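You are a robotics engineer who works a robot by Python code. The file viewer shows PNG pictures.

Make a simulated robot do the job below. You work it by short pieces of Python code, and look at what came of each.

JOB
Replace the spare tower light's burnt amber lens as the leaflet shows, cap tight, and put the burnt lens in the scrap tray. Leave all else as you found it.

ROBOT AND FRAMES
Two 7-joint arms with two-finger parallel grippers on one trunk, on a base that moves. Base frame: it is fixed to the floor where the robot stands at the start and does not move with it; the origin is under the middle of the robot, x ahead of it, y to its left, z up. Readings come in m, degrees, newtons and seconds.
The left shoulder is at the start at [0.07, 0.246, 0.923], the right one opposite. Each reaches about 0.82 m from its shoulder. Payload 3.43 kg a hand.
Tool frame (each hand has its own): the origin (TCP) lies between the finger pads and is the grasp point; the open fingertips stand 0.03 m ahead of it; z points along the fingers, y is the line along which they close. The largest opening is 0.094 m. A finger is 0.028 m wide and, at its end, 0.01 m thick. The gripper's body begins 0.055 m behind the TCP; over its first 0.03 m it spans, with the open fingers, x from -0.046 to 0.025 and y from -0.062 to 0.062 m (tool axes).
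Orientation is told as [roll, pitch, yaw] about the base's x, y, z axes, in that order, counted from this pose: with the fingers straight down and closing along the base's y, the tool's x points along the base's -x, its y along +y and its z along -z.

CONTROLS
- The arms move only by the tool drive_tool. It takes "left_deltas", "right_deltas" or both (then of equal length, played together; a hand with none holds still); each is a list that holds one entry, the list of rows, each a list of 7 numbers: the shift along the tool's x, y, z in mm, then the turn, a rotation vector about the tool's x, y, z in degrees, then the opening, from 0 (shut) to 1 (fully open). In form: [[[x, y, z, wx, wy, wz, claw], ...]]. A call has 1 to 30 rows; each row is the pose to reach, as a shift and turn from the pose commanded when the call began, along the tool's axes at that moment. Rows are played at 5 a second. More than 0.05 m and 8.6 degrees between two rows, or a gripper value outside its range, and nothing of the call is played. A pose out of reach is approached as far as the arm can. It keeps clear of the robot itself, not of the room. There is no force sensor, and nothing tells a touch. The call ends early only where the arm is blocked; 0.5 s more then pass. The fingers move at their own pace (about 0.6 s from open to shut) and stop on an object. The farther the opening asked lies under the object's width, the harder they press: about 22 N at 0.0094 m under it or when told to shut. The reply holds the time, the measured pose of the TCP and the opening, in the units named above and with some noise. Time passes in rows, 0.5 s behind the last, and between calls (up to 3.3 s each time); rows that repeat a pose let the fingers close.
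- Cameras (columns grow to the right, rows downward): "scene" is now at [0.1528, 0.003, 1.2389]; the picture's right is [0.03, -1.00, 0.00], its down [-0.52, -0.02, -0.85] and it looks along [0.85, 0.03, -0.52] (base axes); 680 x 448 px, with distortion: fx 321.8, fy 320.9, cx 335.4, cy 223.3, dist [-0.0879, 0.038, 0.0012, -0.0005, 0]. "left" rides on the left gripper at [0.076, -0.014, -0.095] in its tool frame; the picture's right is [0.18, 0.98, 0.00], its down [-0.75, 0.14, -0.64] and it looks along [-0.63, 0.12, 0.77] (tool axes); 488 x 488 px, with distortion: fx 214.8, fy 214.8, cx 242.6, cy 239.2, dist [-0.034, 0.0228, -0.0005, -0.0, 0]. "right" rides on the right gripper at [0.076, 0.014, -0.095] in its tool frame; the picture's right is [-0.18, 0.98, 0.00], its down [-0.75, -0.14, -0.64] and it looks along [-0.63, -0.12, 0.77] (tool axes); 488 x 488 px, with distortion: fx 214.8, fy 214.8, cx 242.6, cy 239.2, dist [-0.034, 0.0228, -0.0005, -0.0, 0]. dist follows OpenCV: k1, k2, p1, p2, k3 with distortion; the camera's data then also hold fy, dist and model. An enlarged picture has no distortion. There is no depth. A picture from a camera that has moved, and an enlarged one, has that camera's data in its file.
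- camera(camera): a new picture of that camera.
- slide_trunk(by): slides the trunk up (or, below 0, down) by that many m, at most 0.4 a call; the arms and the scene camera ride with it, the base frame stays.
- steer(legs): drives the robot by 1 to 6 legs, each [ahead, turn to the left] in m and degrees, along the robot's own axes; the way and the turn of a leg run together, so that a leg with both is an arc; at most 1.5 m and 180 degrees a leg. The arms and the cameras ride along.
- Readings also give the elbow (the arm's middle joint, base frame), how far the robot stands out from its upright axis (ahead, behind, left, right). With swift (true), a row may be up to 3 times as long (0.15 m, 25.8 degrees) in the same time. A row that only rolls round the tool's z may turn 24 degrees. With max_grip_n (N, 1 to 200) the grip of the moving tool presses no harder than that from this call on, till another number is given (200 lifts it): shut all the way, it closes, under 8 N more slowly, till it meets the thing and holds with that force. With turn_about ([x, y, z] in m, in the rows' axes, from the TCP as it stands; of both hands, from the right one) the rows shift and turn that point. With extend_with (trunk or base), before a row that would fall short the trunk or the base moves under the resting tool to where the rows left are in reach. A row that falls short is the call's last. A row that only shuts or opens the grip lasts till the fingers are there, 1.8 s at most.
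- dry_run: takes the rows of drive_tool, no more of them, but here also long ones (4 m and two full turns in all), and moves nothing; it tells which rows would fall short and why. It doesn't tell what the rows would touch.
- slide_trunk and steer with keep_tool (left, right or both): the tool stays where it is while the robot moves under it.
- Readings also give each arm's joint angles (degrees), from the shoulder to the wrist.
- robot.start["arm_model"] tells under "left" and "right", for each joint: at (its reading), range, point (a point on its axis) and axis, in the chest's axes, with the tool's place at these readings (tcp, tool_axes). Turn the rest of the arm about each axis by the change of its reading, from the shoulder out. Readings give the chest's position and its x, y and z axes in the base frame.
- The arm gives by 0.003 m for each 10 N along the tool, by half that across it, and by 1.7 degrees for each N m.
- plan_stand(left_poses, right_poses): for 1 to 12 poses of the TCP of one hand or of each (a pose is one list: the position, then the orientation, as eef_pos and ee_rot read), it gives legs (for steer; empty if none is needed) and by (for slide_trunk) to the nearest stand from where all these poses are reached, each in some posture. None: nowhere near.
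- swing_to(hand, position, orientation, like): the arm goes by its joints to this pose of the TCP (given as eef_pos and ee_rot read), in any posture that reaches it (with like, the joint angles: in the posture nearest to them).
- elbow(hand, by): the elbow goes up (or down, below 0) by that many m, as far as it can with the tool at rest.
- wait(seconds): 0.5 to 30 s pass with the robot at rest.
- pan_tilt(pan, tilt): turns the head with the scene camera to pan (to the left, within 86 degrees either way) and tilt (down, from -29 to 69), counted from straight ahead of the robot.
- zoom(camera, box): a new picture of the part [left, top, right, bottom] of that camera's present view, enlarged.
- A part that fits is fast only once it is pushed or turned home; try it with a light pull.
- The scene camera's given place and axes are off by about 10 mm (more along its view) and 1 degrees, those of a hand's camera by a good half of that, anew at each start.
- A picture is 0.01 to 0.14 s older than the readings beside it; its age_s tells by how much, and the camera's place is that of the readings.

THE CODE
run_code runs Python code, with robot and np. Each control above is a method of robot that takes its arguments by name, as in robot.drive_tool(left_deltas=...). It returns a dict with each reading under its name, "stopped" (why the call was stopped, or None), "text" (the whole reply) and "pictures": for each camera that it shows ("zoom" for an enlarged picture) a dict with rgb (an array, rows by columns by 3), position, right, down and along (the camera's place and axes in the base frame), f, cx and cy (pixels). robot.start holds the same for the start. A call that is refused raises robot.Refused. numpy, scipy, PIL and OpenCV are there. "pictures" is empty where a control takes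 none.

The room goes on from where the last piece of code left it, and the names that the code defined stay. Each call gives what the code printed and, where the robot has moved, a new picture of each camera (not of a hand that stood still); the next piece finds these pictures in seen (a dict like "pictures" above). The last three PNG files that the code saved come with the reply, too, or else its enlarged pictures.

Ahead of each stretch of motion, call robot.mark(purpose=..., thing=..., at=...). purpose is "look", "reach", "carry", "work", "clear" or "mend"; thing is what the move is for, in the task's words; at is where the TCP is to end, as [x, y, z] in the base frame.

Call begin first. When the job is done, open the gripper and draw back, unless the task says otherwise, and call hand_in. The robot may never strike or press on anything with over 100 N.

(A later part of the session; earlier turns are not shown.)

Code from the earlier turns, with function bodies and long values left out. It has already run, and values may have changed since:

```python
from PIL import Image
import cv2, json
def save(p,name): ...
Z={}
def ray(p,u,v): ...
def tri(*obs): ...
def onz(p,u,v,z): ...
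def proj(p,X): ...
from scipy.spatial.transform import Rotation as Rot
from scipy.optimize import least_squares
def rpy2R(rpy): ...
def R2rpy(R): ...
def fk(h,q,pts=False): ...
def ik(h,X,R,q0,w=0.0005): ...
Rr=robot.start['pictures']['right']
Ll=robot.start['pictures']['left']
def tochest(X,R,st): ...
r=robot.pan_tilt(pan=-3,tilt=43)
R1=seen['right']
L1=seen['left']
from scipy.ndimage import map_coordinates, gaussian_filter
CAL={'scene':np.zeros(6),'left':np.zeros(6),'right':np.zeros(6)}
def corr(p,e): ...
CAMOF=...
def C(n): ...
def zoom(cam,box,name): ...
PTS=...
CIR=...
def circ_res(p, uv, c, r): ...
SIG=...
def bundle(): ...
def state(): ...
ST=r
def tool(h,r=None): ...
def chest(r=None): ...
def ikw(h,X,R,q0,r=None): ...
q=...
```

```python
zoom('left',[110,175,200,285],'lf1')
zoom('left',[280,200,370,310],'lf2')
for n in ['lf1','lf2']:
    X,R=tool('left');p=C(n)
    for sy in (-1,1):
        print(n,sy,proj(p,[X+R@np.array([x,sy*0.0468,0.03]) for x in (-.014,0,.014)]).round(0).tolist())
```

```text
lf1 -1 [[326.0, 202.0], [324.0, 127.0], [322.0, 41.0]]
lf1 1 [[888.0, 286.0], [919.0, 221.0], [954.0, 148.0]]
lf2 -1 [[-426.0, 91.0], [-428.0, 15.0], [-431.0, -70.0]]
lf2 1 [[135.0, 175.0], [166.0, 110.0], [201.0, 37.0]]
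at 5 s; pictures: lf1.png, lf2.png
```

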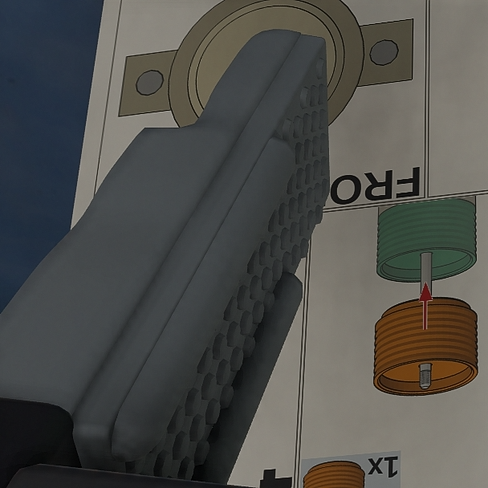

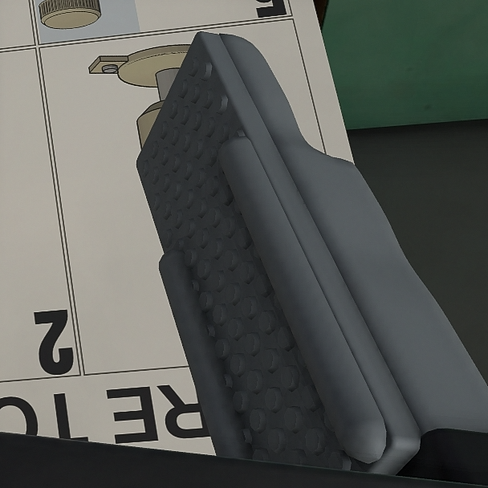

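```python
zoom('right',[115,200,205,310],'rf1')
zoom('right',[285,175,375,285],'rf2')
for n,sy in [('rf1',-1),('rf2',1)]:
    X,R=tool('right');p=C(n)
    print(n,sy,proj(p,[X+R@np.array([x,sy*0.047,0.03]) for x in (-.013,0,.013)]).round(0).tolist())
FST=dict(ST)
```

```text
rf1 -1 [[369.0, 141.0], [343.0, 80.0], [313.0, 12.0]]
rf2 1 [[164.0, 172.0], [166.0, 102.0], [169.0, 24.0]]
at 5 s; pictures: rf1.png, rf2.png
```

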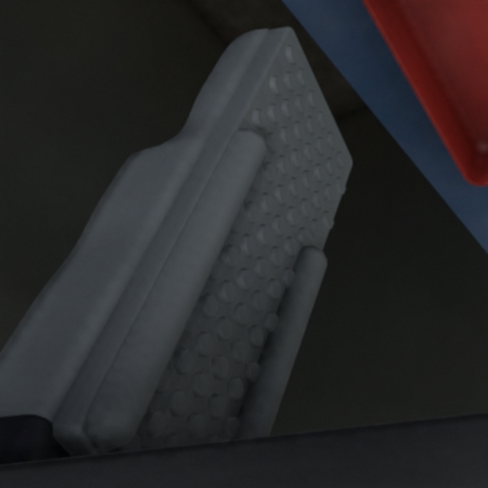

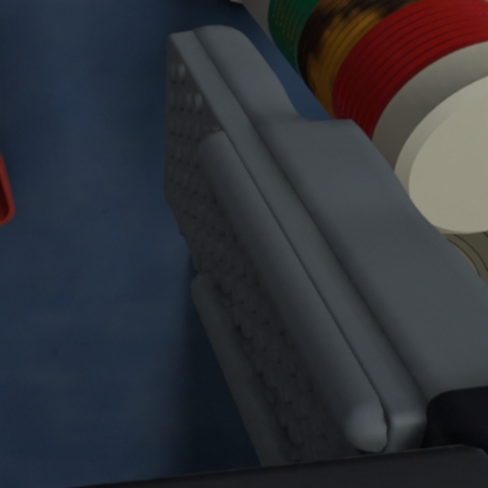

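```python
for h,pp in (('left',[(Ll,robot.start),(L1,FST),(Z['lf1'],FST)]),('right',[(Rr,robot.start),(R1,FST),(Z['rf1'],FST)])):
    for p,rr in pp:
        X,R=tool(h,rr);print(h,(R.T@(p['position']-X)).round(4),(R.T@p['right']).round(4),(R.T@p['along']).round(4))
NOM={}
for h,p in (('left',Ll),('right',Rr)):
    X,R=tool(h,robot.start)
    NOM[h]=dict(position=np.array([0.076,-0.014 if h=='left' else 0.014,-0.095]),right=R.T@p['right'],down=R.T@p['down'],along=R.T@p['along'])
```

```text
left [ 0.0753 -0.0141 -0.0937] [ 1.854e-01  9.826e-01 -6.000e-04] [-0.6307  0.1194  0.7668]
left [ 0.077 -0.015 -0.095] [ 0.1828  0.9832 -0.0025] [-0.6289  0.119   0.7683]
left [ 0.077 -0.015 -0.095] [ 0.1828  0.9832 -0.0025] [-0.6289  0.119   0.7683]
right [ 0.078   0.0144 -0.0947] [-1.838e-01  9.829e-01 -3.000e-04] [-0.6323 -0.118   0.7657]
right [ 0.0757  0.0152 -0.0969] [-1.825e-01  9.832e-01  8.000e-04] [-0.6314 -0.1178  0.7665]
right [ 0.0757  0.0152 -0.0969] [-1.825e-01  9.832e-01  8.000e-04] [-0.6314 -0.1178  0.7665]
at 5 s; pictures: none, as the robot has not moved
```

```python
for h,sg in (('left',1),('right',-1)):
    rt=np.array([0.1837*sg,0.983,0]);al=np.array([-0.6308,0.1182*sg,0.7668]);rt/=np.linalg.norm(rt);al-=rt*(al@rt);al/=np.linalg.norm(al)
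    NOM[h].update(right=rt,along=al,down=np.cross(al,rt))
def intool(p,h):
    q=dict(p);q.update(NOM[h]);return q
def fixpose(p,h,rr):
    X,R=tool(h,rr);q=dict(p)
    for k in ('right','down','along'): q[k]=(R@NOM[h][k]+p[k])/2
    q['position']=(X+R@NOM[h]['position']+p['position'])/2;return q
for n in ['L1','L2','R1']: Z[n]=fixpose(Z[n],CAMOF[n],robot.start)
for n in ['lt','rt','rl']: Z[n]=fixpose(Z[n],CAMOF[n],FST)
def zoom(cam,box,name):
    r=robot.zoom(camera=cam,box=[int(round(b)) for b in box]); p=r['pictures']['zoom']; save(p,name+'.png')
    if cam!='scene': p=fixpose(p,cam,ST); p['tool']=tool(cam,ST)
    Z[name]=p; CAMOF[name]=cam; return p
FING=[('lf1',-1,(325,39),(329,192)),('lf2',1,(198,31),(137,163)),('rf1',-1,(291,27),(353,163)),('rf2',1,(168,35),(165,195))]
def bundle(verbose=True):
    pn=list(PTS);cn=list(CIR)
    x0=np.r_[np.concatenate([CAL[c] for c in CAL]),np.concatenate([tri(*[(C(n),u,v) for n,u,v in PTS[k]])[0] for k in pn]),0.84,-0.06,np.concatenate([CIR0[k] for k in cn]),0.013,0.047,0.03]
    def f(x):
        cal={c:x[6*i:6*i+6] for i,c in enumerate(CAL)};res=[cal[c]/SIG[c] for c in cal]
        cache={}
        def cc(n):
            if n not in cache: cache[n]=corr(Z[n],cal[CAMOF[n]])
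            return cache[n]
        o=18
        for k in pn:
            for n,u,v in PTS[k]: res.append((proj(cc(n),x[o:o+3])[0]-[u,v])/(Z[n]['f']*0.002))
            o+=3
        cx,cy=x[o:o+2];o+=2
        for k in cn:
            for n,uv in CIR[k]: res.append(circ_res(cc(n),uv,[cx,cy,x[o]],x[o+1])/(Z[n]['f']*0.003))
            o+=2
        w,yy,zz=x[o:o+3];res.append(np.array([(w-.013)/.002,(yy-.047)/.001,(zz-.03)/.001]))
        for n,sy,a,b in FING:
            p=corr(intool(Z[n],CAMOF[n]),cal[CAMOF[n]])
            res.append(((proj(p,[[w,sy*yy,zz],[-w,sy*yy,zz]])-[a,b])/3).ravel())
        return np.concatenate(res)
    s=least_squares(f,x0,loss='soft_l1',x_scale=0.01,max_nfev=20);x=s.x
    for i,c in enumerate(CAL): CAL[c]=x[6*i:6*i+6];print(c,(x[6*i:6*i+3]*1000).round(1),np.degrees(x[6*i+3:6*i+6]).round(2))
    sd=np.sqrt(np.diag(np.linalg.inv(s.jac.T@s.jac)))
    o=18
    for k in pn:
        if k in('sL','sR','hole'): print(k,x[o:o+3].round(4),sd[o:o+3].round(4))
        o+=3
    print('axis',x[o:o+2].round(4),sd[o:o+2].round(4));o+=2
    for k in cn: print(k,x[o:o+2].round(4),sd[o:o+2].round(4));CIR0[k]=x[o:o+2];o+=2
    print('finger',x[o:].round(4),'rms',np.sqrt(np.mean(s.fun**2)),np.abs(s.fun).max());return s
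CIR0={k:[z,r_] for k,z,r_ in zip(CIR,[1.0,.98,.948,.916,.884],[.025,.0285,.0285,.028,.028])}
s=bundle()
```

```text
scene [-2.6 -2.4 15. ] [-0.1   0.49  0.2 ]
left [ 0.9 -3.9 -2. ] [-0.47 -0.51  0.  ]
right [ 0.6 -1.6 -0.9] [ 0.36 -0.15 -0.23]
sL [ 0.8228 -0.023   0.8068] [0.002  0.0017 0.0038]
sR [ 0.8544 -0.1012  0.8065] [0.0024 0.0016 0.0041]
hole [7.000e-01 2.000e-04 8.315e-01] [0.0019 0.0017 0.0034]
axis [ 0.8382 -0.0618] [0.0016 0.0011]
capflat [0.9993 0.0249] [0.0027 0.0003]
capbot [0.9806 0.0284] [0.0029 0.0006]
redbot [0.9491 0.0283] [0.0031 0.0007]
ambbot [0.9165 0.0278] [0.0033 0.0008]
grnbot [0.8855 0.0279] [0.0035 0.0008]
finger [0.0134 0.0469 0.0299] rms 0.5623036261903912 3.4439462207378178
at 5 s; pictures: none, as the robot has not moved
```

```python
CMD={h:[*tool(h),1.0] for h in ('left','right')}
YAW={'left':5.2,'right':5.3}
def rowsof(h,poses):
    X0,Rc,_=CMD[h];rows=[]
    for X,yaw,g in poses:
        R=rpy2R([0,0,yaw]) if np.isscalar(yaw) else rpy2R(yaw)
        rows.append([*(Rc.T@(np.array(X)-X0)*1000),*np.degrees(Rot.from_matrix(Rc.T@R).as_rotvec()),float(g)])
    return [[round(float(v),3) for v in row] for row in rows]
def ease(n):
    t=np.arange(1,n+1)/n;return t
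def seg(X0,y0,g0,X1,y1,g1,n):
    return [(np.array(X0)+(np.array(X1)-np.array(X0))*t,y0+(y1-y0)*t,g0+(g1-g0)*t) for t in ease(n)]
def cur(h): return CMD[h][0].copy(),YAW[h],CMD[h][2]
def go(left=None,right=None,dry=False,**kw):
    global ST
    P={h:list(p) for h,p in (('left',left),('right',right)) if p}
    n=max(len(p) for p in P.values())
    for h in P: P[h]+= [P[h][-1]]*(n-len(P[h]))
    args={h+'_deltas':[rowsof(h,P[h])] for h in P}
    if dry:
        r=robot.dry_run(**args);print(r['text']);return r
    r=robot.drive_tool(**args,**kw);ST=r
    for h in P:
        X,yaw,g=P[h][-1];CMD[h]=[np.array(X,float),rpy2R([0,0,yaw]) if np.isscalar(yaw) else rpy2R(yaw),g];YAW[h]=yaw if np.isscalar(yaw) else yaw[2]
        Xm,Rm=tool(h)
        print(h,'t',r['time_s'],'pos',Xm,'err mm',((Xm-CMD[h][0])*1000).round(1),'rot',r[h+'_ee_rot'],'cmd yaw',round(YAW[h],1),'w',r[h+'_gripper_width'],'q',r[h+'_joint angles'])
    if r['stopped']: print('STOPPED',r['stopped']);print(r['text'])
    return r
AX=np.array([0.8382,-0.0618])
X0,y0,g0=cur('left')
n=25
P=[]
for t in ease(n):
    sm=t*t*(3-2*t)
    P.append((np.r_[X0[:2]+(AX-X0[:2])*sm,X0[2]+(1.05-X0[2])*sm**1.6],y0+(-200-y0)*t,1.0))
go(left=P,dry=True)
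```

```text
left hand would fall short: row 22, 23, 24, 25 (row 22: the arm would meet the robot's body; short by 0.002 m and 79.0 degrees; another posture of the arm reaches the last pose; with extend_with the robot looks for a place from which the rows are in reach)
at 5 s; pictures: scene
```

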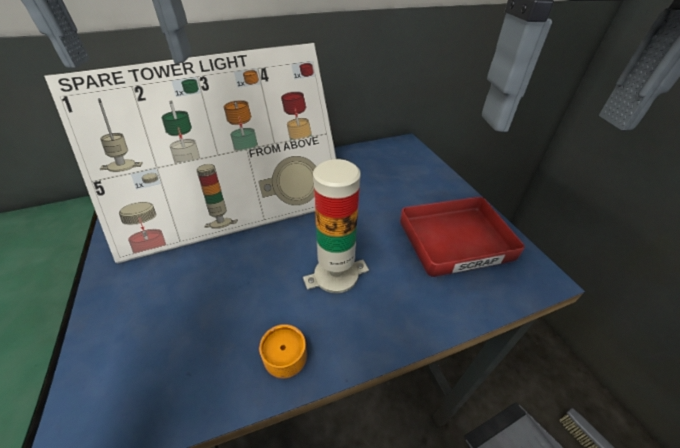

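```python
def rowsof(h,poses):
    X0,Rc,_=CMD[h];rows=[];prev=np.zeros(3)
    for X,yaw,g in poses:
        R=rpy2R([0,0,yaw]) if np.isscalar(yaw) else rpy2R(yaw)
        w=np.degrees(Rot.from_matrix(Rc.T@R).as_rotvec());a=np.linalg.norm(w)
        if a>1e-6:
            w=min([w/a*(a+360*k) for k in (-2,-1,0,1)],key=lambda v:np.linalg.norm(v-prev))
        prev=w
        rows.append([*(Rc.T@(np.array(X)-X0)*1000),*w,float(g)])
    return [[round(float(v),3) for v in row] for row in rows]
print(rowsof('left',P)[-5:])
go(left=P,dry=True)
```

```text
[[28.29, -190.941, 90.54, 0.15, 0.01, 172.368, 1.0], [29.17, -196.858, 95.072, 0.158, -0.001, 180.576, 1.0], [29.828, -201.28, 98.512, 0.165, -0.013, 188.784, 1.0], [30.239, -204.048, 100.69, 0.172, -0.026, 196.992, 1.0], [30.382, -205.006, 101.447, 0.179, -0.04, 205.2, 1.0]]
every row is in reach
at 5 s; pictures: scene
```

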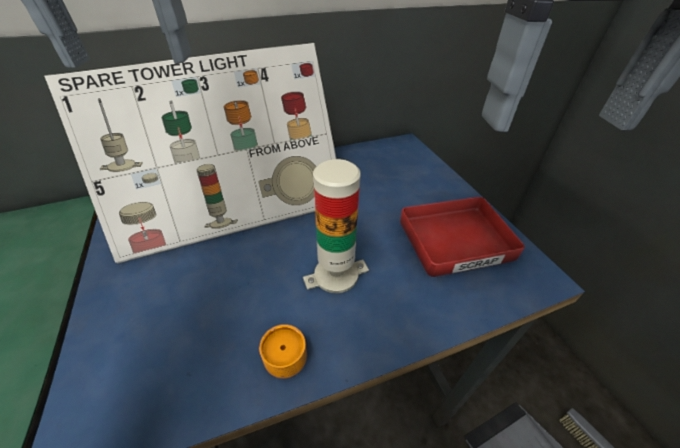

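```python
robot.mark(purpose='reach',thing='cap',at=[0.838,-0.062,1.013])
r=go(left=P)
```

```text
left t 10.6 pos [ 0.838  -0.065   1.0499] err mm [-0.2 -3.2 -0.1] rot [-0.2, -0.2, 159.8] cmd yaw -200.0 w 0.0937 q [128.0, 1.6, 90.5, 55.5, 0.6, -146.1, -86.4]
at 11 s; pictures: scene, left
```

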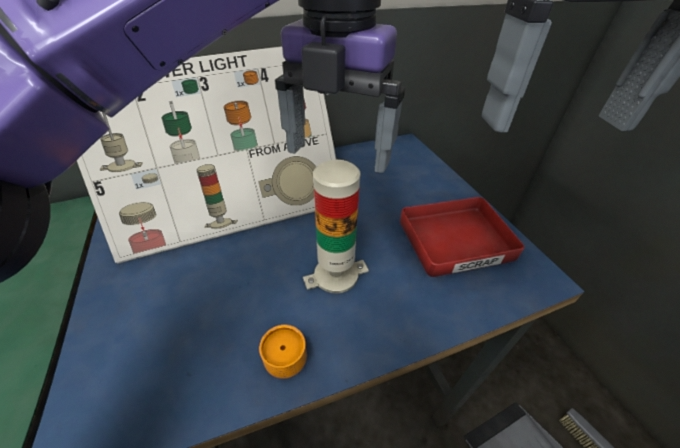

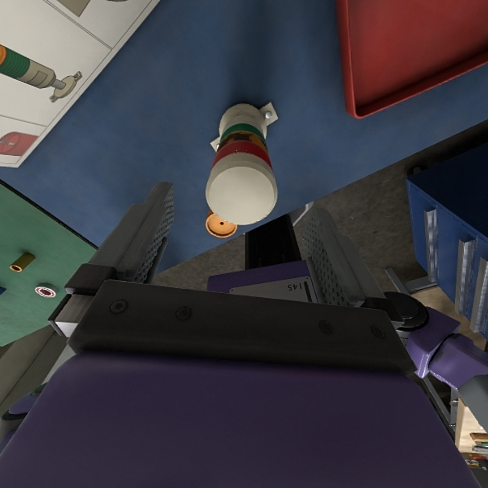

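```python
print(r['text'])
zoom('left',[180,95,310,245],'lt2')
print(seen['left']['position'],Z['lt2']['position'],r['pictures']['left']['position'] if r['pictures'] else None)
def circ3(c,r_,n=90):
    t=np.linspace(0,2*np.pi,n);return np.stack([c[0]+r_*np.cos(t),c[1]+r_*np.sin(t),np.full(n,c[2])],1)
def overlay(n,curves,name,scale=2):
    p=C(n);im=cv2.resize(np.asarray(p['rgb']).astype(np.uint8),None,fx=scale,fy=scale,interpolation=cv2.INTER_CUBIC)
    for cv in curves:
        for u,v in proj(p,cv): cv2.circle(im,(int(round((u+.5)*scale-.5)),int(round((v+.5)*scale-.5))),1,(0,255,255),-1)
    Image.fromarray(im).save(name)
overlay('lt2',[circ3([*AX,CIR0[k][0]],CIR0[k][1]) for k in CIR0],'ov.png')
```

```text
time_s: 10.6
left_eef_pos: [0.838, -0.065, 1.0499]
left_ee_rot: [-0.2, -0.2, 159.8]
left_gripper_width: 0.0937
left_joint angles: [128.0, 1.6, 90.5, 55.5, 0.6, -146.1, -86.4]
left_elbow: [0.6411, 0.1711, 1.1029]
right_eef_pos: [0.7574, -0.2391, 1.1323]
right_ee_rot: [0.1, -0.1, 5.3]
right_gripper_width: 0.094
right_joint angles: [169.6, 31.1, 50.2, 83.2, 28.5, -145.9, 98.0]
right_elbow: [0.534, -0.4427, 1.1768]
left joints allow a turn about the tool's z of: [100.0, -230.0]
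trunk travel left (down, up): [-0.503, 0.337]
robot x, y, heading: [0.3672, -0.0787, 5.3]
stands out: [0.573, 0.272, 0.309, 0.457]
chest position: [0.3641, -0.0794, 0.9233]
chest axes: [[0.9959, 0.0905, -0.0001], [-0.0905, 0.9959, 0.0002], [0.0001, -0.0002, 1.0]]
head pan, tilt: [-3.1, 43.0]
[ 0.9145 -0.0764  1.1449] [ 0.91442802 -0.07746473  1.14479121] None
at 11 s; pictures: lt2.png, ov.png
```

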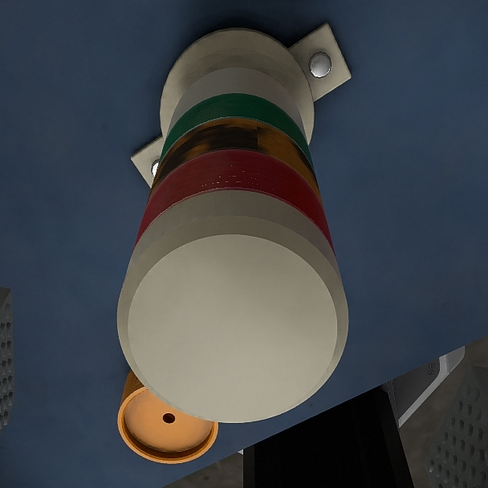

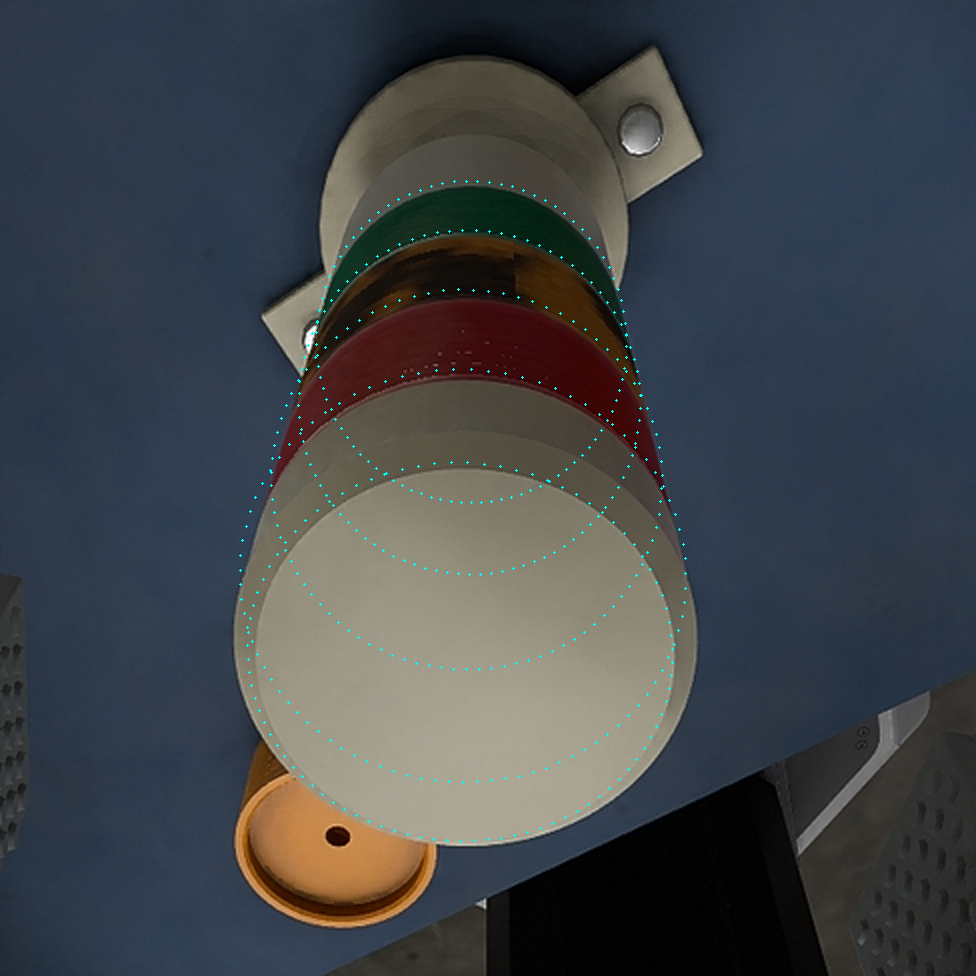

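```python
rr=robot.camera(camera='left');print(rr.keys(),rr['text'],rr['pictures']['left']['position'])
def toolfrom(p,h):
    B=np.stack([p['right'],p['down'],p['along']],1);N=np.stack([NOM[h][k] for k in('right','down','along')],1)
    U,_,Vt=np.linalg.svd(B@N.T);R=U@Vt;return np.array(p['position'])-R@NOM[h]['position'],R
def zoom(cam,box,name):
    r=robot.zoom(camera=cam,box=[int(round(b)) for b in box]); p=r['pictures']['zoom']; save(p,name+'.png')
    Z[name]=p; CAMOF[name]=cam; return p
zoom('left',[180,95,310,245],'lt2')
X,R=toolfrom(Z['lt2'],'left');print(X,R2rpy(R))
PTS['sL'].append(('lt2',320,65));PTS['hole'].append(('lt2',168.6,417.7))
CIR['capflat'].append(('lt2',[(232,233.5),(128.5,325),(337,327),(160,262),(305,262),(236,422)]))
CIR['capbot'].append(('lt2',[(232,188.5),(160,214),(303,214)]))
CIR['redbot'].append(('lt2',[(234,149),(175,170),(292,169)]))
CIR['ambbot'].append(('lt2',[(235,117),(185,133),(285,135)]))
CIR['grnbot'].append(('lt2',[(236,93),(190,109),(280,108)]))
s=bundle()
overlay('lt2',[circ3([0.8382,-0.0618,CIR0[k][0]],CIR0[k][1]) for k in CIR0],'ov.png')
```

```text
dict_keys(['stopped', 'text', 'taken', 'pictures']) taken [ 0.9145 -0.0764  1.1449]
[ 0.83809504 -0.06276662  1.0501719 ] [ -0.21675822  -0.24375399 159.76037854]
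scene [-2.9 -2.8 14. ] [-0.1   0.46  0.23]
left [ 0.6 -4.2 -3.3] [-0.63 -0.38  0.02]
right [ 0.6 -1.5 -2.6] [ 0.3  -0.16 -0.16]
sL [ 0.8235 -0.0228  0.8058] [0.0011 0.0008 0.0027]
sR [ 0.8545 -0.1006  0.8067] [0.0016 0.0009 0.0028]
hole [0.6996 0.001  0.8324] [0.001  0.0008 0.0021]
axis [ 0.8378 -0.0613] [0.0004 0.0003]
capflat [1.     0.0248] [0.0013 0.0002]
capbot [0.9812 0.0282] [0.0017 0.0004]
redbot [0.9491 0.0277] [0.0018 0.0005]
ambbot [0.9171 0.0276] [0.002  0.0006]
grnbot [0.8857 0.0275] [0.0022 0.0006]
finger [0.0136 0.0474 0.0299] rms 10.204101836195985 113.74889502917668
at 11 s; pictures: lt2.png, ov.png
```

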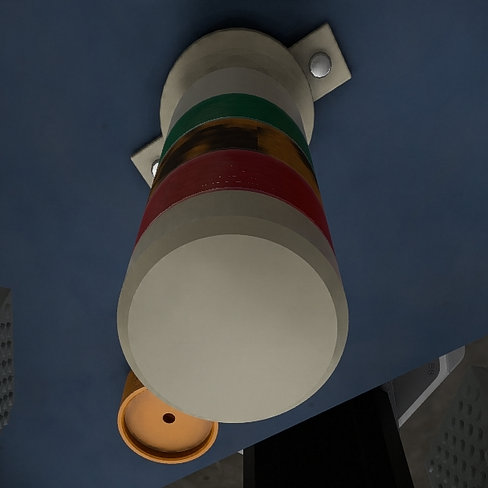

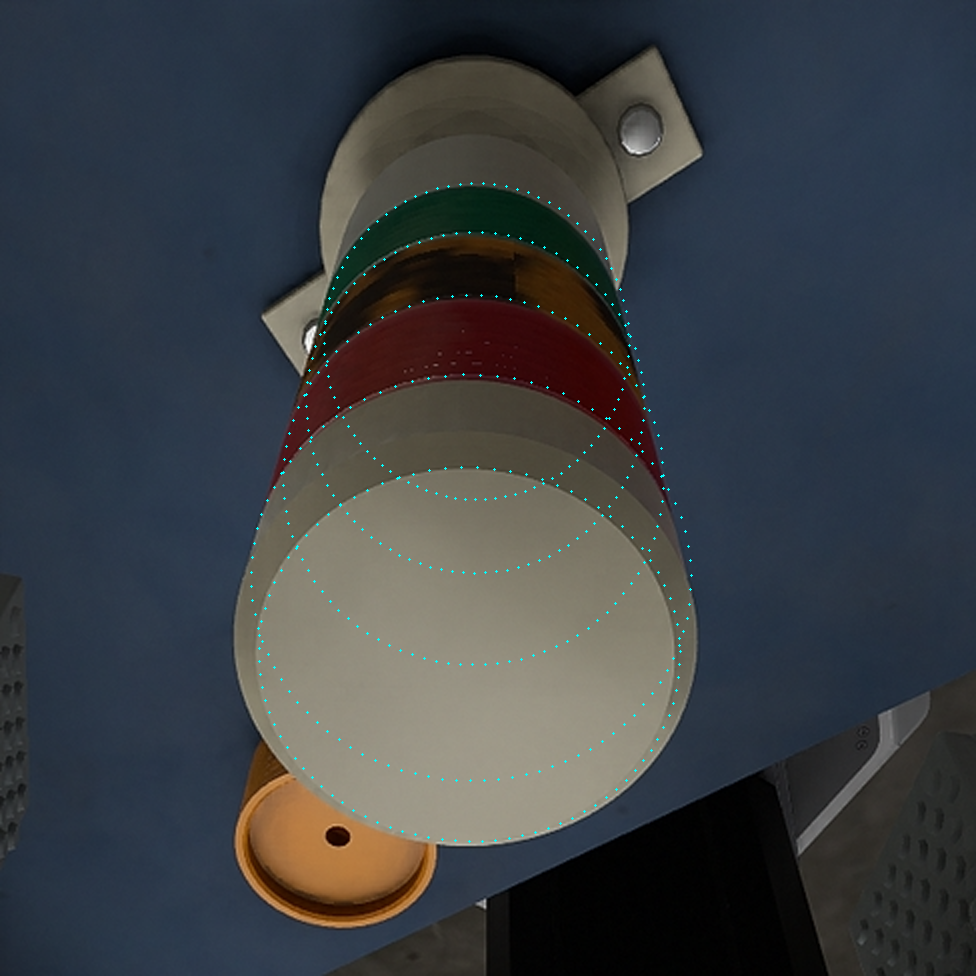

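```python
PTS['sR'].append(PTS['sL'].pop())
s=bundle()
AX=np.array([0.8378,-0.0613])
X0,y0,g0=cur('left')
G=np.r_[AX,1.0135]
P=seg(X0,y0,1,G,y0,0.8,3)+[(G,y0+20*k,0) for k in range(1,18)]
go(left=P,dry=True)
```

```text
scene [-2.8 -2.  12.8] [-0.1   0.42  0.3 ]
left [ 0.1 -3.7 -3.1] [-0.41 -0.23  0.1 ]
right [ 0.4 -1.1 -1.9] [ 0.5 -0.1 -0.2]
sL [ 0.8219 -0.022   0.8067] [0.0008 0.0007 0.0024]
sR [ 0.8533 -0.1003  0.8066] [0.0006 0.0007 0.0022]
hole [0.6988 0.0015 0.8312] [0.0009 0.0006 0.002 ]
axis [ 0.8376 -0.0612] [0.0003 0.0003]
capflat [0.9995 0.0249] [0.0013 0.0002]
capbot [0.9807 0.0283] [0.0016 0.0004]
redbot [0.9487 0.028 ] [0.0018 0.0005]
ambbot [0.9167 0.028 ] [0.0019 0.0005]
grnbot [0.8853 0.028 ] [0.0021 0.0006]
finger [0.0135 0.0472 0.0299] rms 0.55528464222615 3.693712734376466
left hand would fall short: row 19, 20 (row 19: the arm would meet the robot's body; short by 0.0 m and 8.0 degrees; another posture of the arm reaches the last pose; with extend_with the robot looks for a place from which the rows are in reach)
at 11 s; pictures: scene
```

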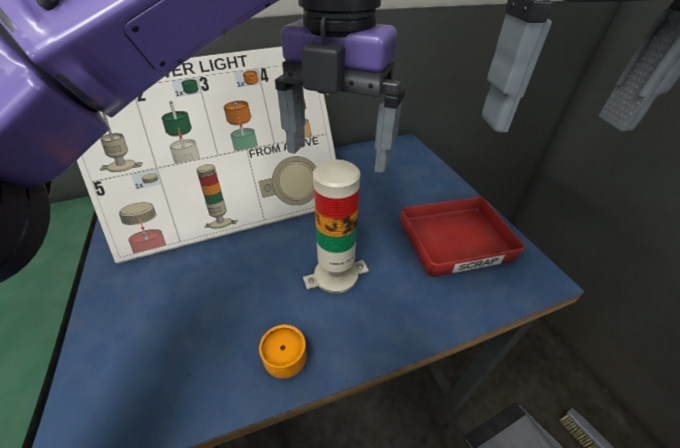

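```python
AX=np.array([0.8376,-0.0612])
G=np.r_[AX+[0,0.0004],1.0135]
P=seg(X0,y0,1,G,-240,0.78,6)
go(left=P+[(G,-240+20*k,0) for k in range(1,18)],dry=True)
r=go(left=P+[(G,-240,0.78),(G,-240,0)])
zoom('left',[150,120,340,300],'lg')
X,R=toolfrom(Z['lg'],'left');print(X,R2rpy(R))
zoom('scene',[290,140,390,230],'sg')
```

```text
every row is in reach
left t 13.2 pos [ 0.8362 -0.062   1.0117] err mm [-1.4 -1.2 -1.8] rot [-0.1, -0.1, 119.9] cmd yaw -240 w 0.0547 q [121.2, 5.5, 95.8, 64.7, -8.5, -142.5, -124.0]
[ 0.83567009 -0.0611123   1.01334253] [-1.14257313e-01 -2.03298746e-01  1.19904538e+02]
at 13 s; pictures: scene, left, lg.png, sg.png
```

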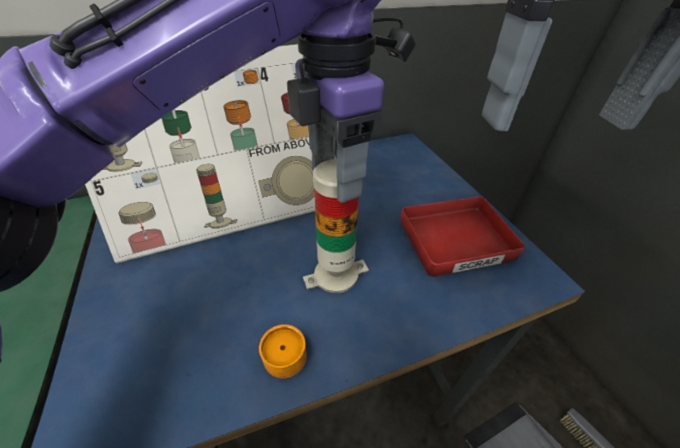

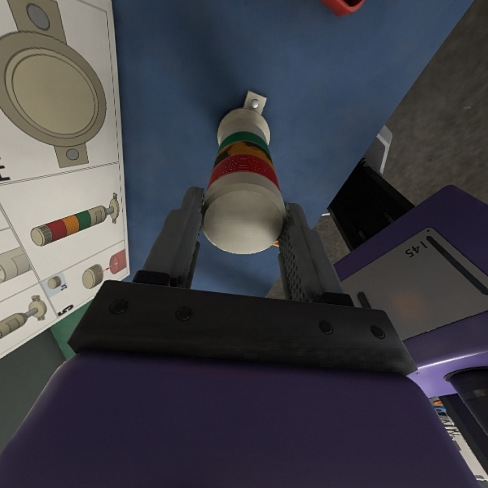

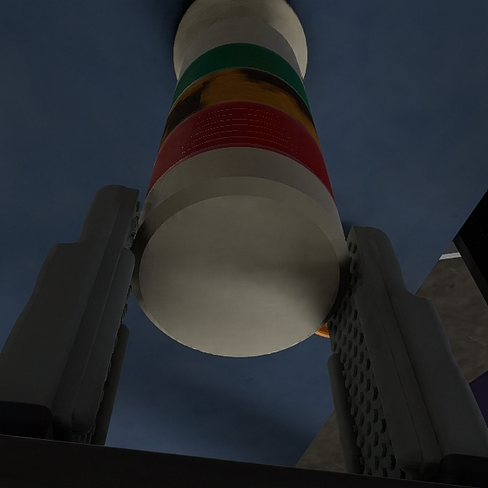

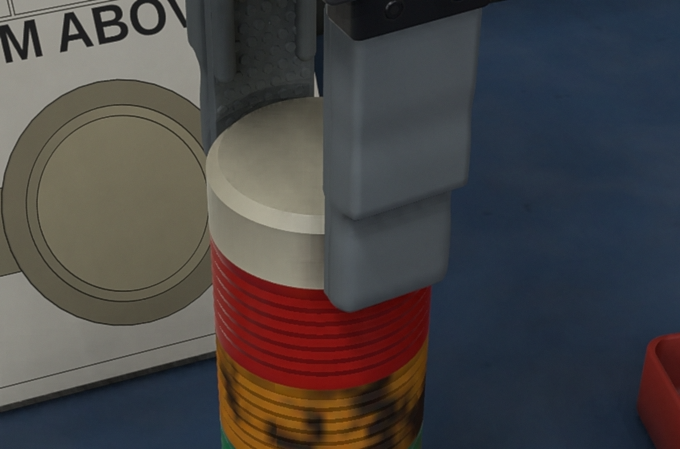

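```python
def CT(n): return corr(intool(Z[n],CAMOF[n]),CAL[CAMOF[n]])
def fitc(p,uv,r_,z0,fixz=False):
    P=np.array([onz(p,u,v,z0) for u,v in uv]);c0=np.r_[P[:,:2].mean(0),z0]
    if fixz:
        s=least_squares(lambda c:circ_res(p,uv,[*c,z0],r_),c0[:2],x_scale=.001,loss='soft_l1');return np.r_[s.x,z0],np.sqrt(np.mean(s.fun**2))
    s=least_squares(lambda c:circ_res(p,uv,c,r_),c0,x_scale=.001,loss='soft_l1');return s.x,np.sqrt(np.mean(s.fun**2))
def edgepts(p,c,r_,a0=0,a1=360,n=60,w=6,sign=0,ch=None):
    im=np.asarray(p['rgb']).astype(float);im=gaussian_filter(im,(1,1,0));out=[]
    for a in np.radians(np.linspace(a0,a1,n,endpoint=False)):
        P=proj(p,[[c[0]+rr*np.cos(t),c[1]+rr*np.sin(t),c[2]] for t,rr in((a,r_),(a+.01,r_),(a,r_*1.02))])
        t=P[1]-P[0];nn=np.array([t[1],-t[0]]);nn/=np.linalg.norm(nn)
        if nn@(P[2]-P[0])<0: nn=-nn
        s_=np.arange(-w,w+.01,.25);Q=P[0]+s_[:,None]*nn
        if Q.min()<1 or Q[:,0].max()>im.shape[1]-2 or Q[:,1].max()>im.shape[0]-2: continue
        v=np.stack([map_coordinates(im[...,k],[Q[:,1],Q[:,0]],order=1) for k in range(3)],1)
        g=np.gradient(v,axis=0)
        g=np.linalg.norm(g,axis=1) if ch is None else g@np.array(ch,float)
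        g=gaussian_filter(g,2);i=np.argmax(g)
        if 0<i<len(g)-1 and g[i]>0.25: out.append(Q[i])
    return np.array(out)
uv=[(240,194),(180,213),(139,275),(160,325),(241,355),(310,333),(339,278),(305,216)]
p=CT('lg');c,e=fitc(p,uv,0.0249,0.014);print(c,e)
uv=edgepts(p,c,0.0249,w=4);c,e=fitc(p,uv,0.0249,0.014);print('cap top in tool',c.round(4),e,len(uv))
print('in world',fitc(C('lg'),uv,0.0249,1.0))
CAPT=c
```

```text
[-0.00032017  0.0001775   0.01511236] 0.9373912960337186
cap top in tool [ 0.0003 -0.      0.0141] 0.64815515578079 53
in world (array([ 0.83587935, -0.0613534 ,  0.9993064 ]), np.float64(0.6578655083655178))
at 13 s; pictures: none, as the robot has not moved
```

```python
G=np.array([0.8368,-0.0610,1.0143])
ys=[-236,-228]+list(np.arange(-214,90,14.))+[97,100]
P=[(G,float(y),0) for y in ys];print(len(P))
go(left=P,dry=True)
robot.mark(purpose='work',thing='cap',at=G.tolist())
r=go(left=P)
zoom('left',[150,120,340,300],'lg2')
X,R=toolfrom(Z['lg2'],'left');print(X,R2rpy(R))
zoom('scene',[290,140,390,230],'sg2')
```

```text
26
every row is in reach
left t 18.9 pos [ 0.8367 -0.0618  1.014 ] err mm [-0.1 -0.8 -0.3] rot [-0.1, 0.2, 100.0] cmd yaw 100.0 w 0.0547 q [159.2, -13.9, 31.1, 64.8, 35.9, -109.6, 163.9]
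[ 0.83666156 -0.06055614  1.01312898] [-7.31732017e-02  1.15656864e-01  1.00005311e+02]
at 19 s; pictures: scene, left, lg2.png, sg2.png
```

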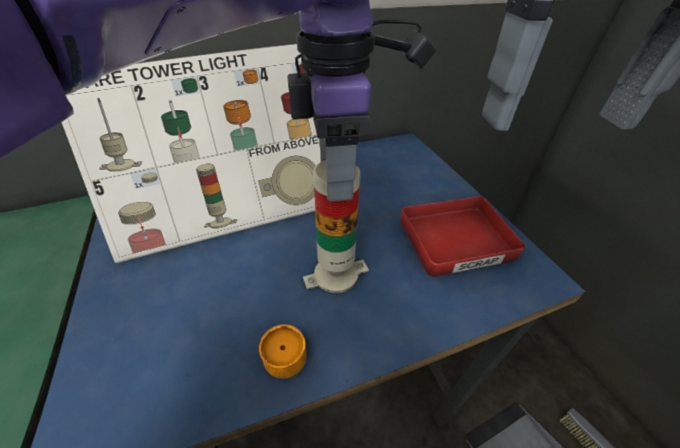

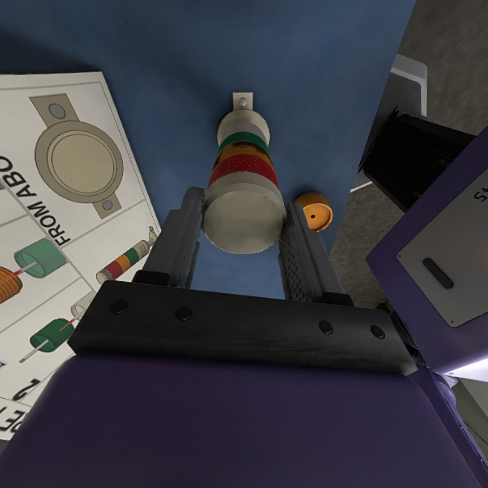

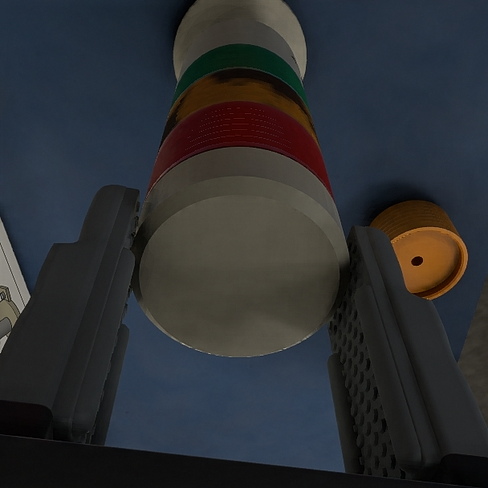

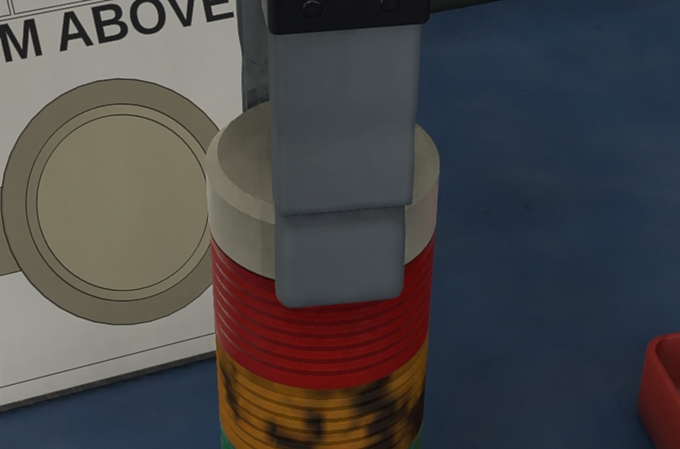

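```python
G1=G+[0,0,0.004]
r=go(left=[(G+[0,0,0.002],100,0),(G1,100,0)])
zoom('left',[150,120,340,300],'lg3')
X,R=toolfrom(Z['lg3'],'left');print(X,R2rpy(R))
zoom('scene',[290,140,390,230],'sg3')
```

```text
left t 19.7 pos [ 0.8367 -0.0618  1.014 ] err mm [-0.1 -0.8 -4.3] rot [-0.1, 0.1, 100.0] cmd yaw 100 w 0.0547 q [159.1, -14.0, 31.1, 64.6, 36.0, -109.8, 164.1]
[ 0.83673421 -0.06053374  1.01305371] [-7.00983847e-02  9.75348058e-02  1.00018867e+02]
at 20 s; pictures: scene, lg3.png, sg3.png
```

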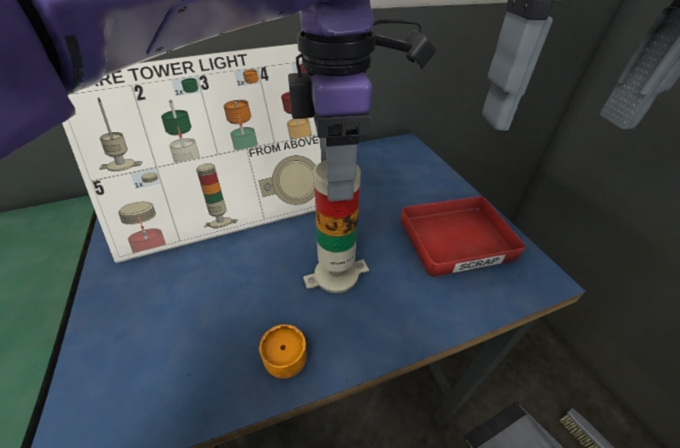

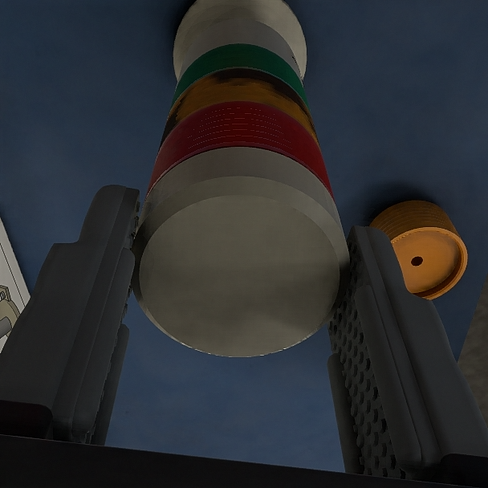

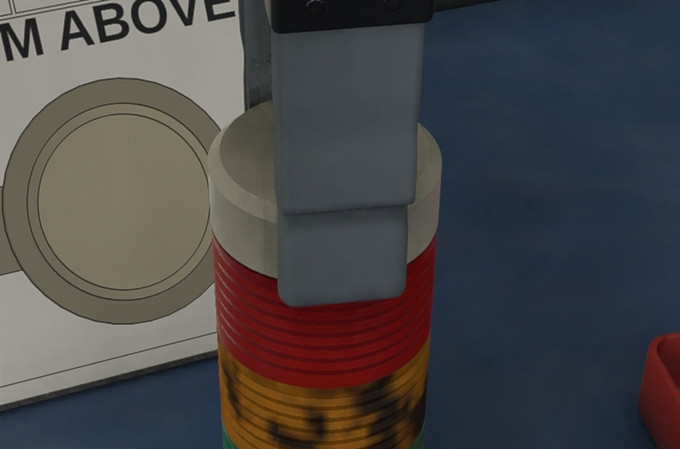

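```python
G=np.array([0.8368,-0.0610,1.0145])
ys=[88,66]+list(np.arange(43,-270,-23.))+[-278,-288]
P=[(G,100,0),(G,100,0.8)]+[(G,float(y),0.8) for y in ys]
print(ys,len(P))
go(left=P+[(G,-288+k*39.,0) for k in range(1,11)],dry=True)
```

```text
[88, 66, np.float64(43.0), np.float64(20.0), np.float64(-3.0), np.float64(-26.0), np.float64(-49.0), np.float64(-72.0), np.float64(-95.0), np.float64(-118.0), np.float64(-141.0), np.float64(-164.0), np.float64(-187.0), np.float64(-210.0), np.float64(-233.0), np.float64(-256.0), -278, -288] 20
every row is in reach
at 20 s; pictures: scene
```

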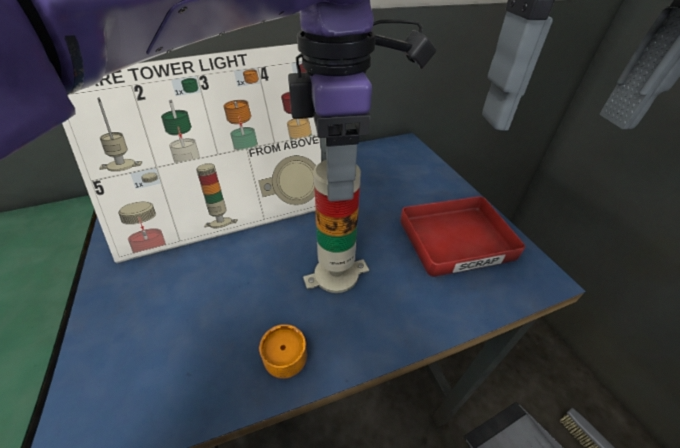

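```python
robot.mark(purpose='work',thing='cap',at=G.tolist())
r=go(left=P+[(G,-288,0.8),(G,-288,0.8),(G,-288,0)])
zoom('left',[150,120,340,300],'lg4')
X,R=toolfrom(Z['lg4'],'left');print(X,R2rpy(R))
def capintool(n):
    p=CT(n);uv=edgepts(p,CAPT,0.0249,w=7);c,e=fitc(p,uv,0.0249,0.014);uv=edgepts(p,c,0.0249,w=4);c,e=fitc(p,uv,0.0249,0.014)
    print('cap top in tool',c.round(4),round(e,2),len(uv),'world',fitc(C(n),uv,0.0249,1.0)[0].round(4));return c
for n in ['lg','lg2','lg3','lg4']: capintool(n)
```

```text
left t 25.5 pos [ 0.837  -0.0624  1.0141] err mm [ 0.2 -1.4 -0.4] rot [-0.2, -0.1, 72.1] cmd yaw -288 w 0.0548 q [114.4, 4.2, 106.5, 64.8, -7.3, -155.9, -158.6]
[ 0.83803975 -0.0614176   1.01368241] [-0.20173134 -0.17390176 72.02834266]
cap top in tool [ 0.0003 -0.0001  0.014 ] 0.84 55 world [ 0.8359 -0.0614  0.9994]
cap top in tool [ 0.0006 -0.0002  0.0135] 0.98 55 world [ 0.8369 -0.0611  0.9995]
cap top in tool [ 0.0006 -0.0001  0.0135] 0.99 55 world [ 0.837  -0.0611  0.9994]
cap top in tool [ 0.0001 -0.0001  0.0142] 1.06 56 world [ 0.8381 -0.0616  0.9996]
at 26 s; pictures: scene, left, lg4.png
```

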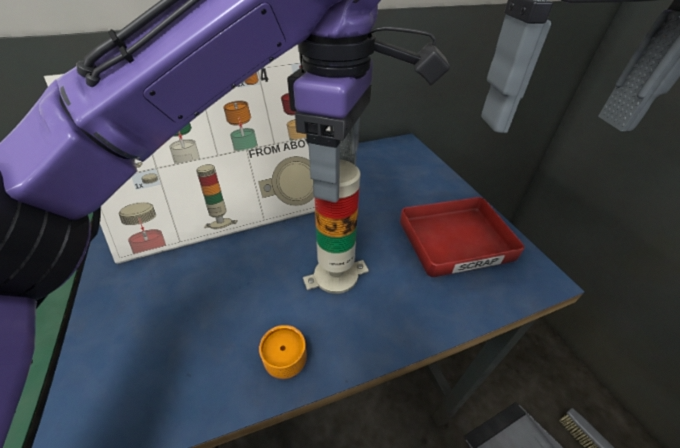

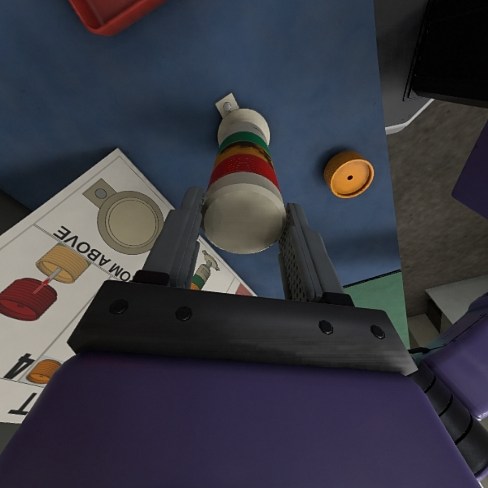

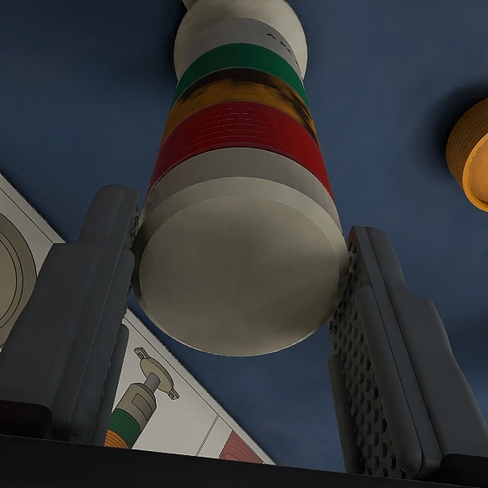

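```python
Gb=G+[0.0002,0,0.003]
ys=[-284,-276]+list(np.arange(-261,-95,15.))+[-88]
r=go(left=[(Gb,float(y),0) for y in ys])
zoom('left',[150,120,340,300],'lg5');capintool('lg5')
zoom('scene',[290,140,390,230],'sg5')
```

```text
left t 29.1 pos [ 0.8371 -0.0633  1.0143] err mm [ 0.1 -2.3 -3.2] rot [-0.1, -0.1, -87.6] cmd yaw -88.0 w 0.0548 q [150.6, -4.1, 48.7, 64.4, 17.8, -112.6, -10.9]
cap top in tool [-0.0001 -0.      0.0147] 0.85 54 world [ 0.838  -0.0642  1.0003]
at 29 s; pictures: scene, left, lg5.png, sg5.png
```

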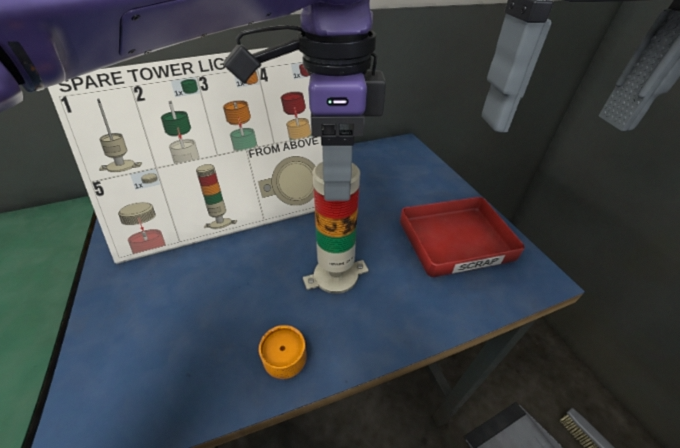

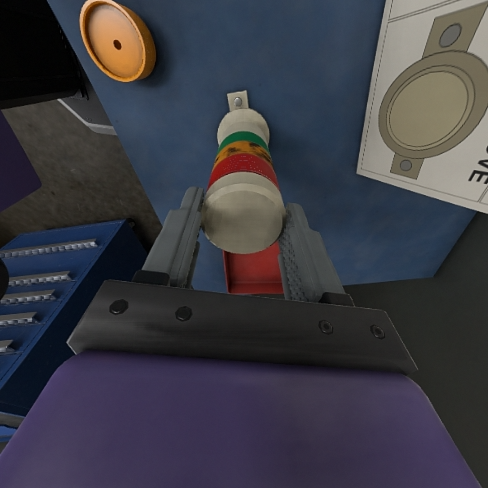

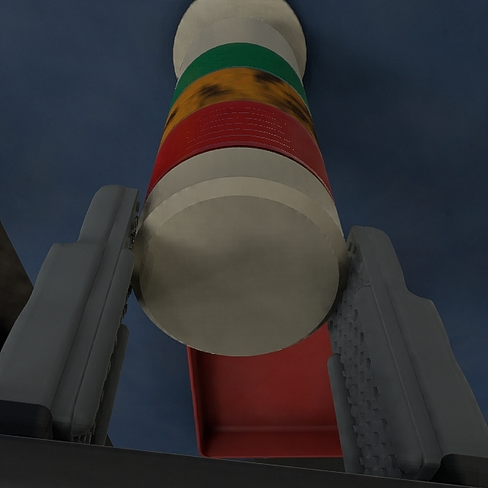

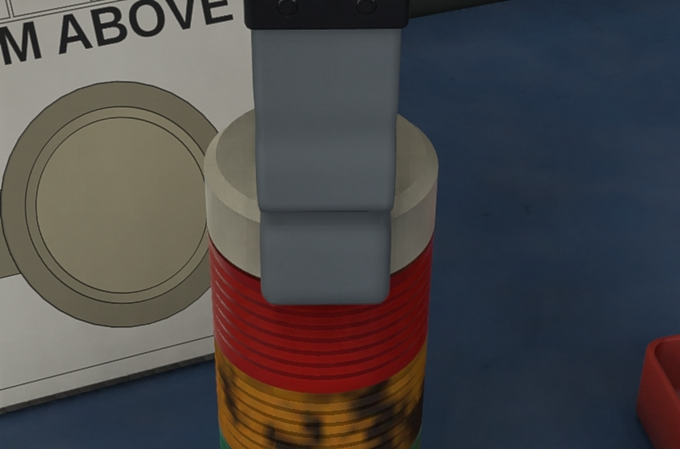

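```python
ys=[-80]+list(np.arange(-65,95,15.))+[96,102]
r=go(left=[(Gb,float(y),0) for y in ys])
zoom('left',[150,120,340,300],'lg6');capintool('lg6')
zoom('scene',[290,140,390,230],'sg6')
```

```text
left t 32.5 pos [ 0.837  -0.0627  1.0152] err mm [ 0.  -1.7 -2.3] rot [0.0, 0.1, 102.1] cmd yaw 102.0 w 0.0548 q [159.6, -15.0, 29.6, 64.2, 38.0, -110.3, 165.4]
cap top in tool [ 0.0002 -0.0001  0.0142] 1.18 56 world [ 0.8383 -0.0631  1.0001]
at 32 s; pictures: scene, left, lg6.png, sg6.png
```

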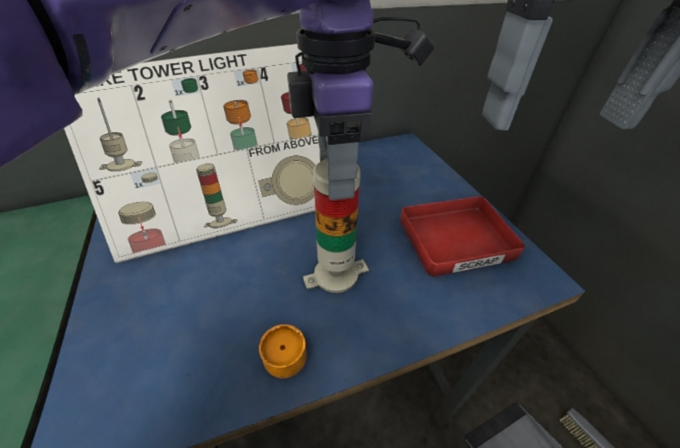

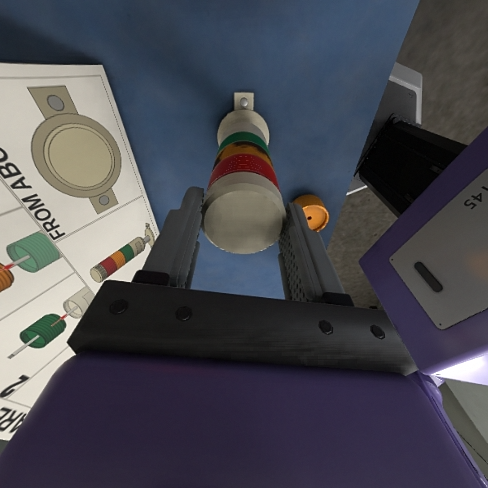

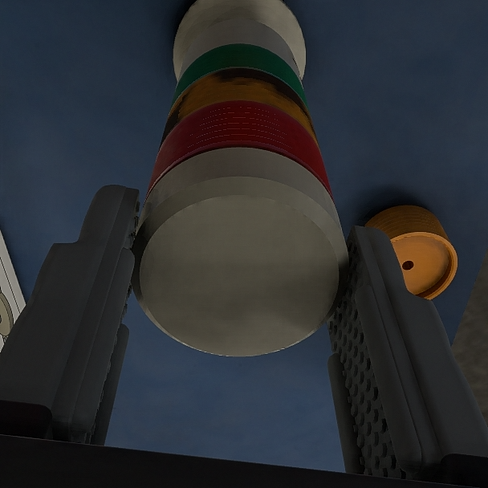

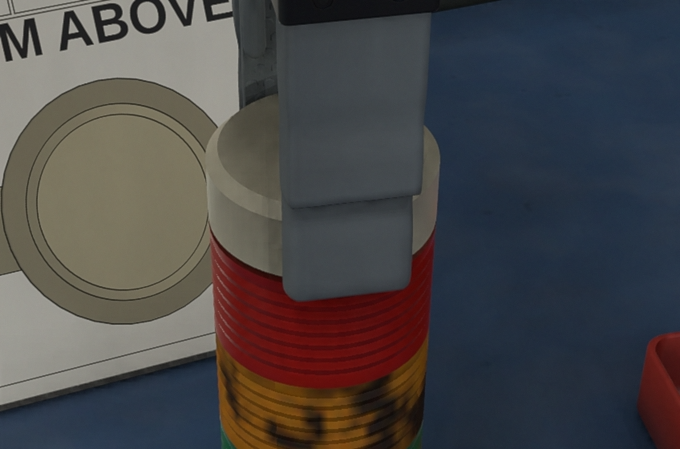

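```python
r=go(left=[(Gb+[0,0,0.0015],102,0),(Gb+[0,0,0.003],102,0)])
zoom('left',[150,120,340,300],'lg7');capintool('lg7')
zoom('scene',[290,140,390,230],'sg7')
```

```text
left t 33.0 pos [ 0.837  -0.0627  1.0152] err mm [ 0.  -1.7 -5.3] rot [0.0, 0.1, 102.1] cmd yaw 102 w 0.0548 q [159.5, -15.0, 29.6, 64.1, 38.0, -110.4, 165.5]
cap top in tool [ 0.0002 -0.0001  0.0143] 1.06 59 world [ 0.8383 -0.063   1.    ]
at 33 s; pictures: scene, lg7.png, sg7.png
```

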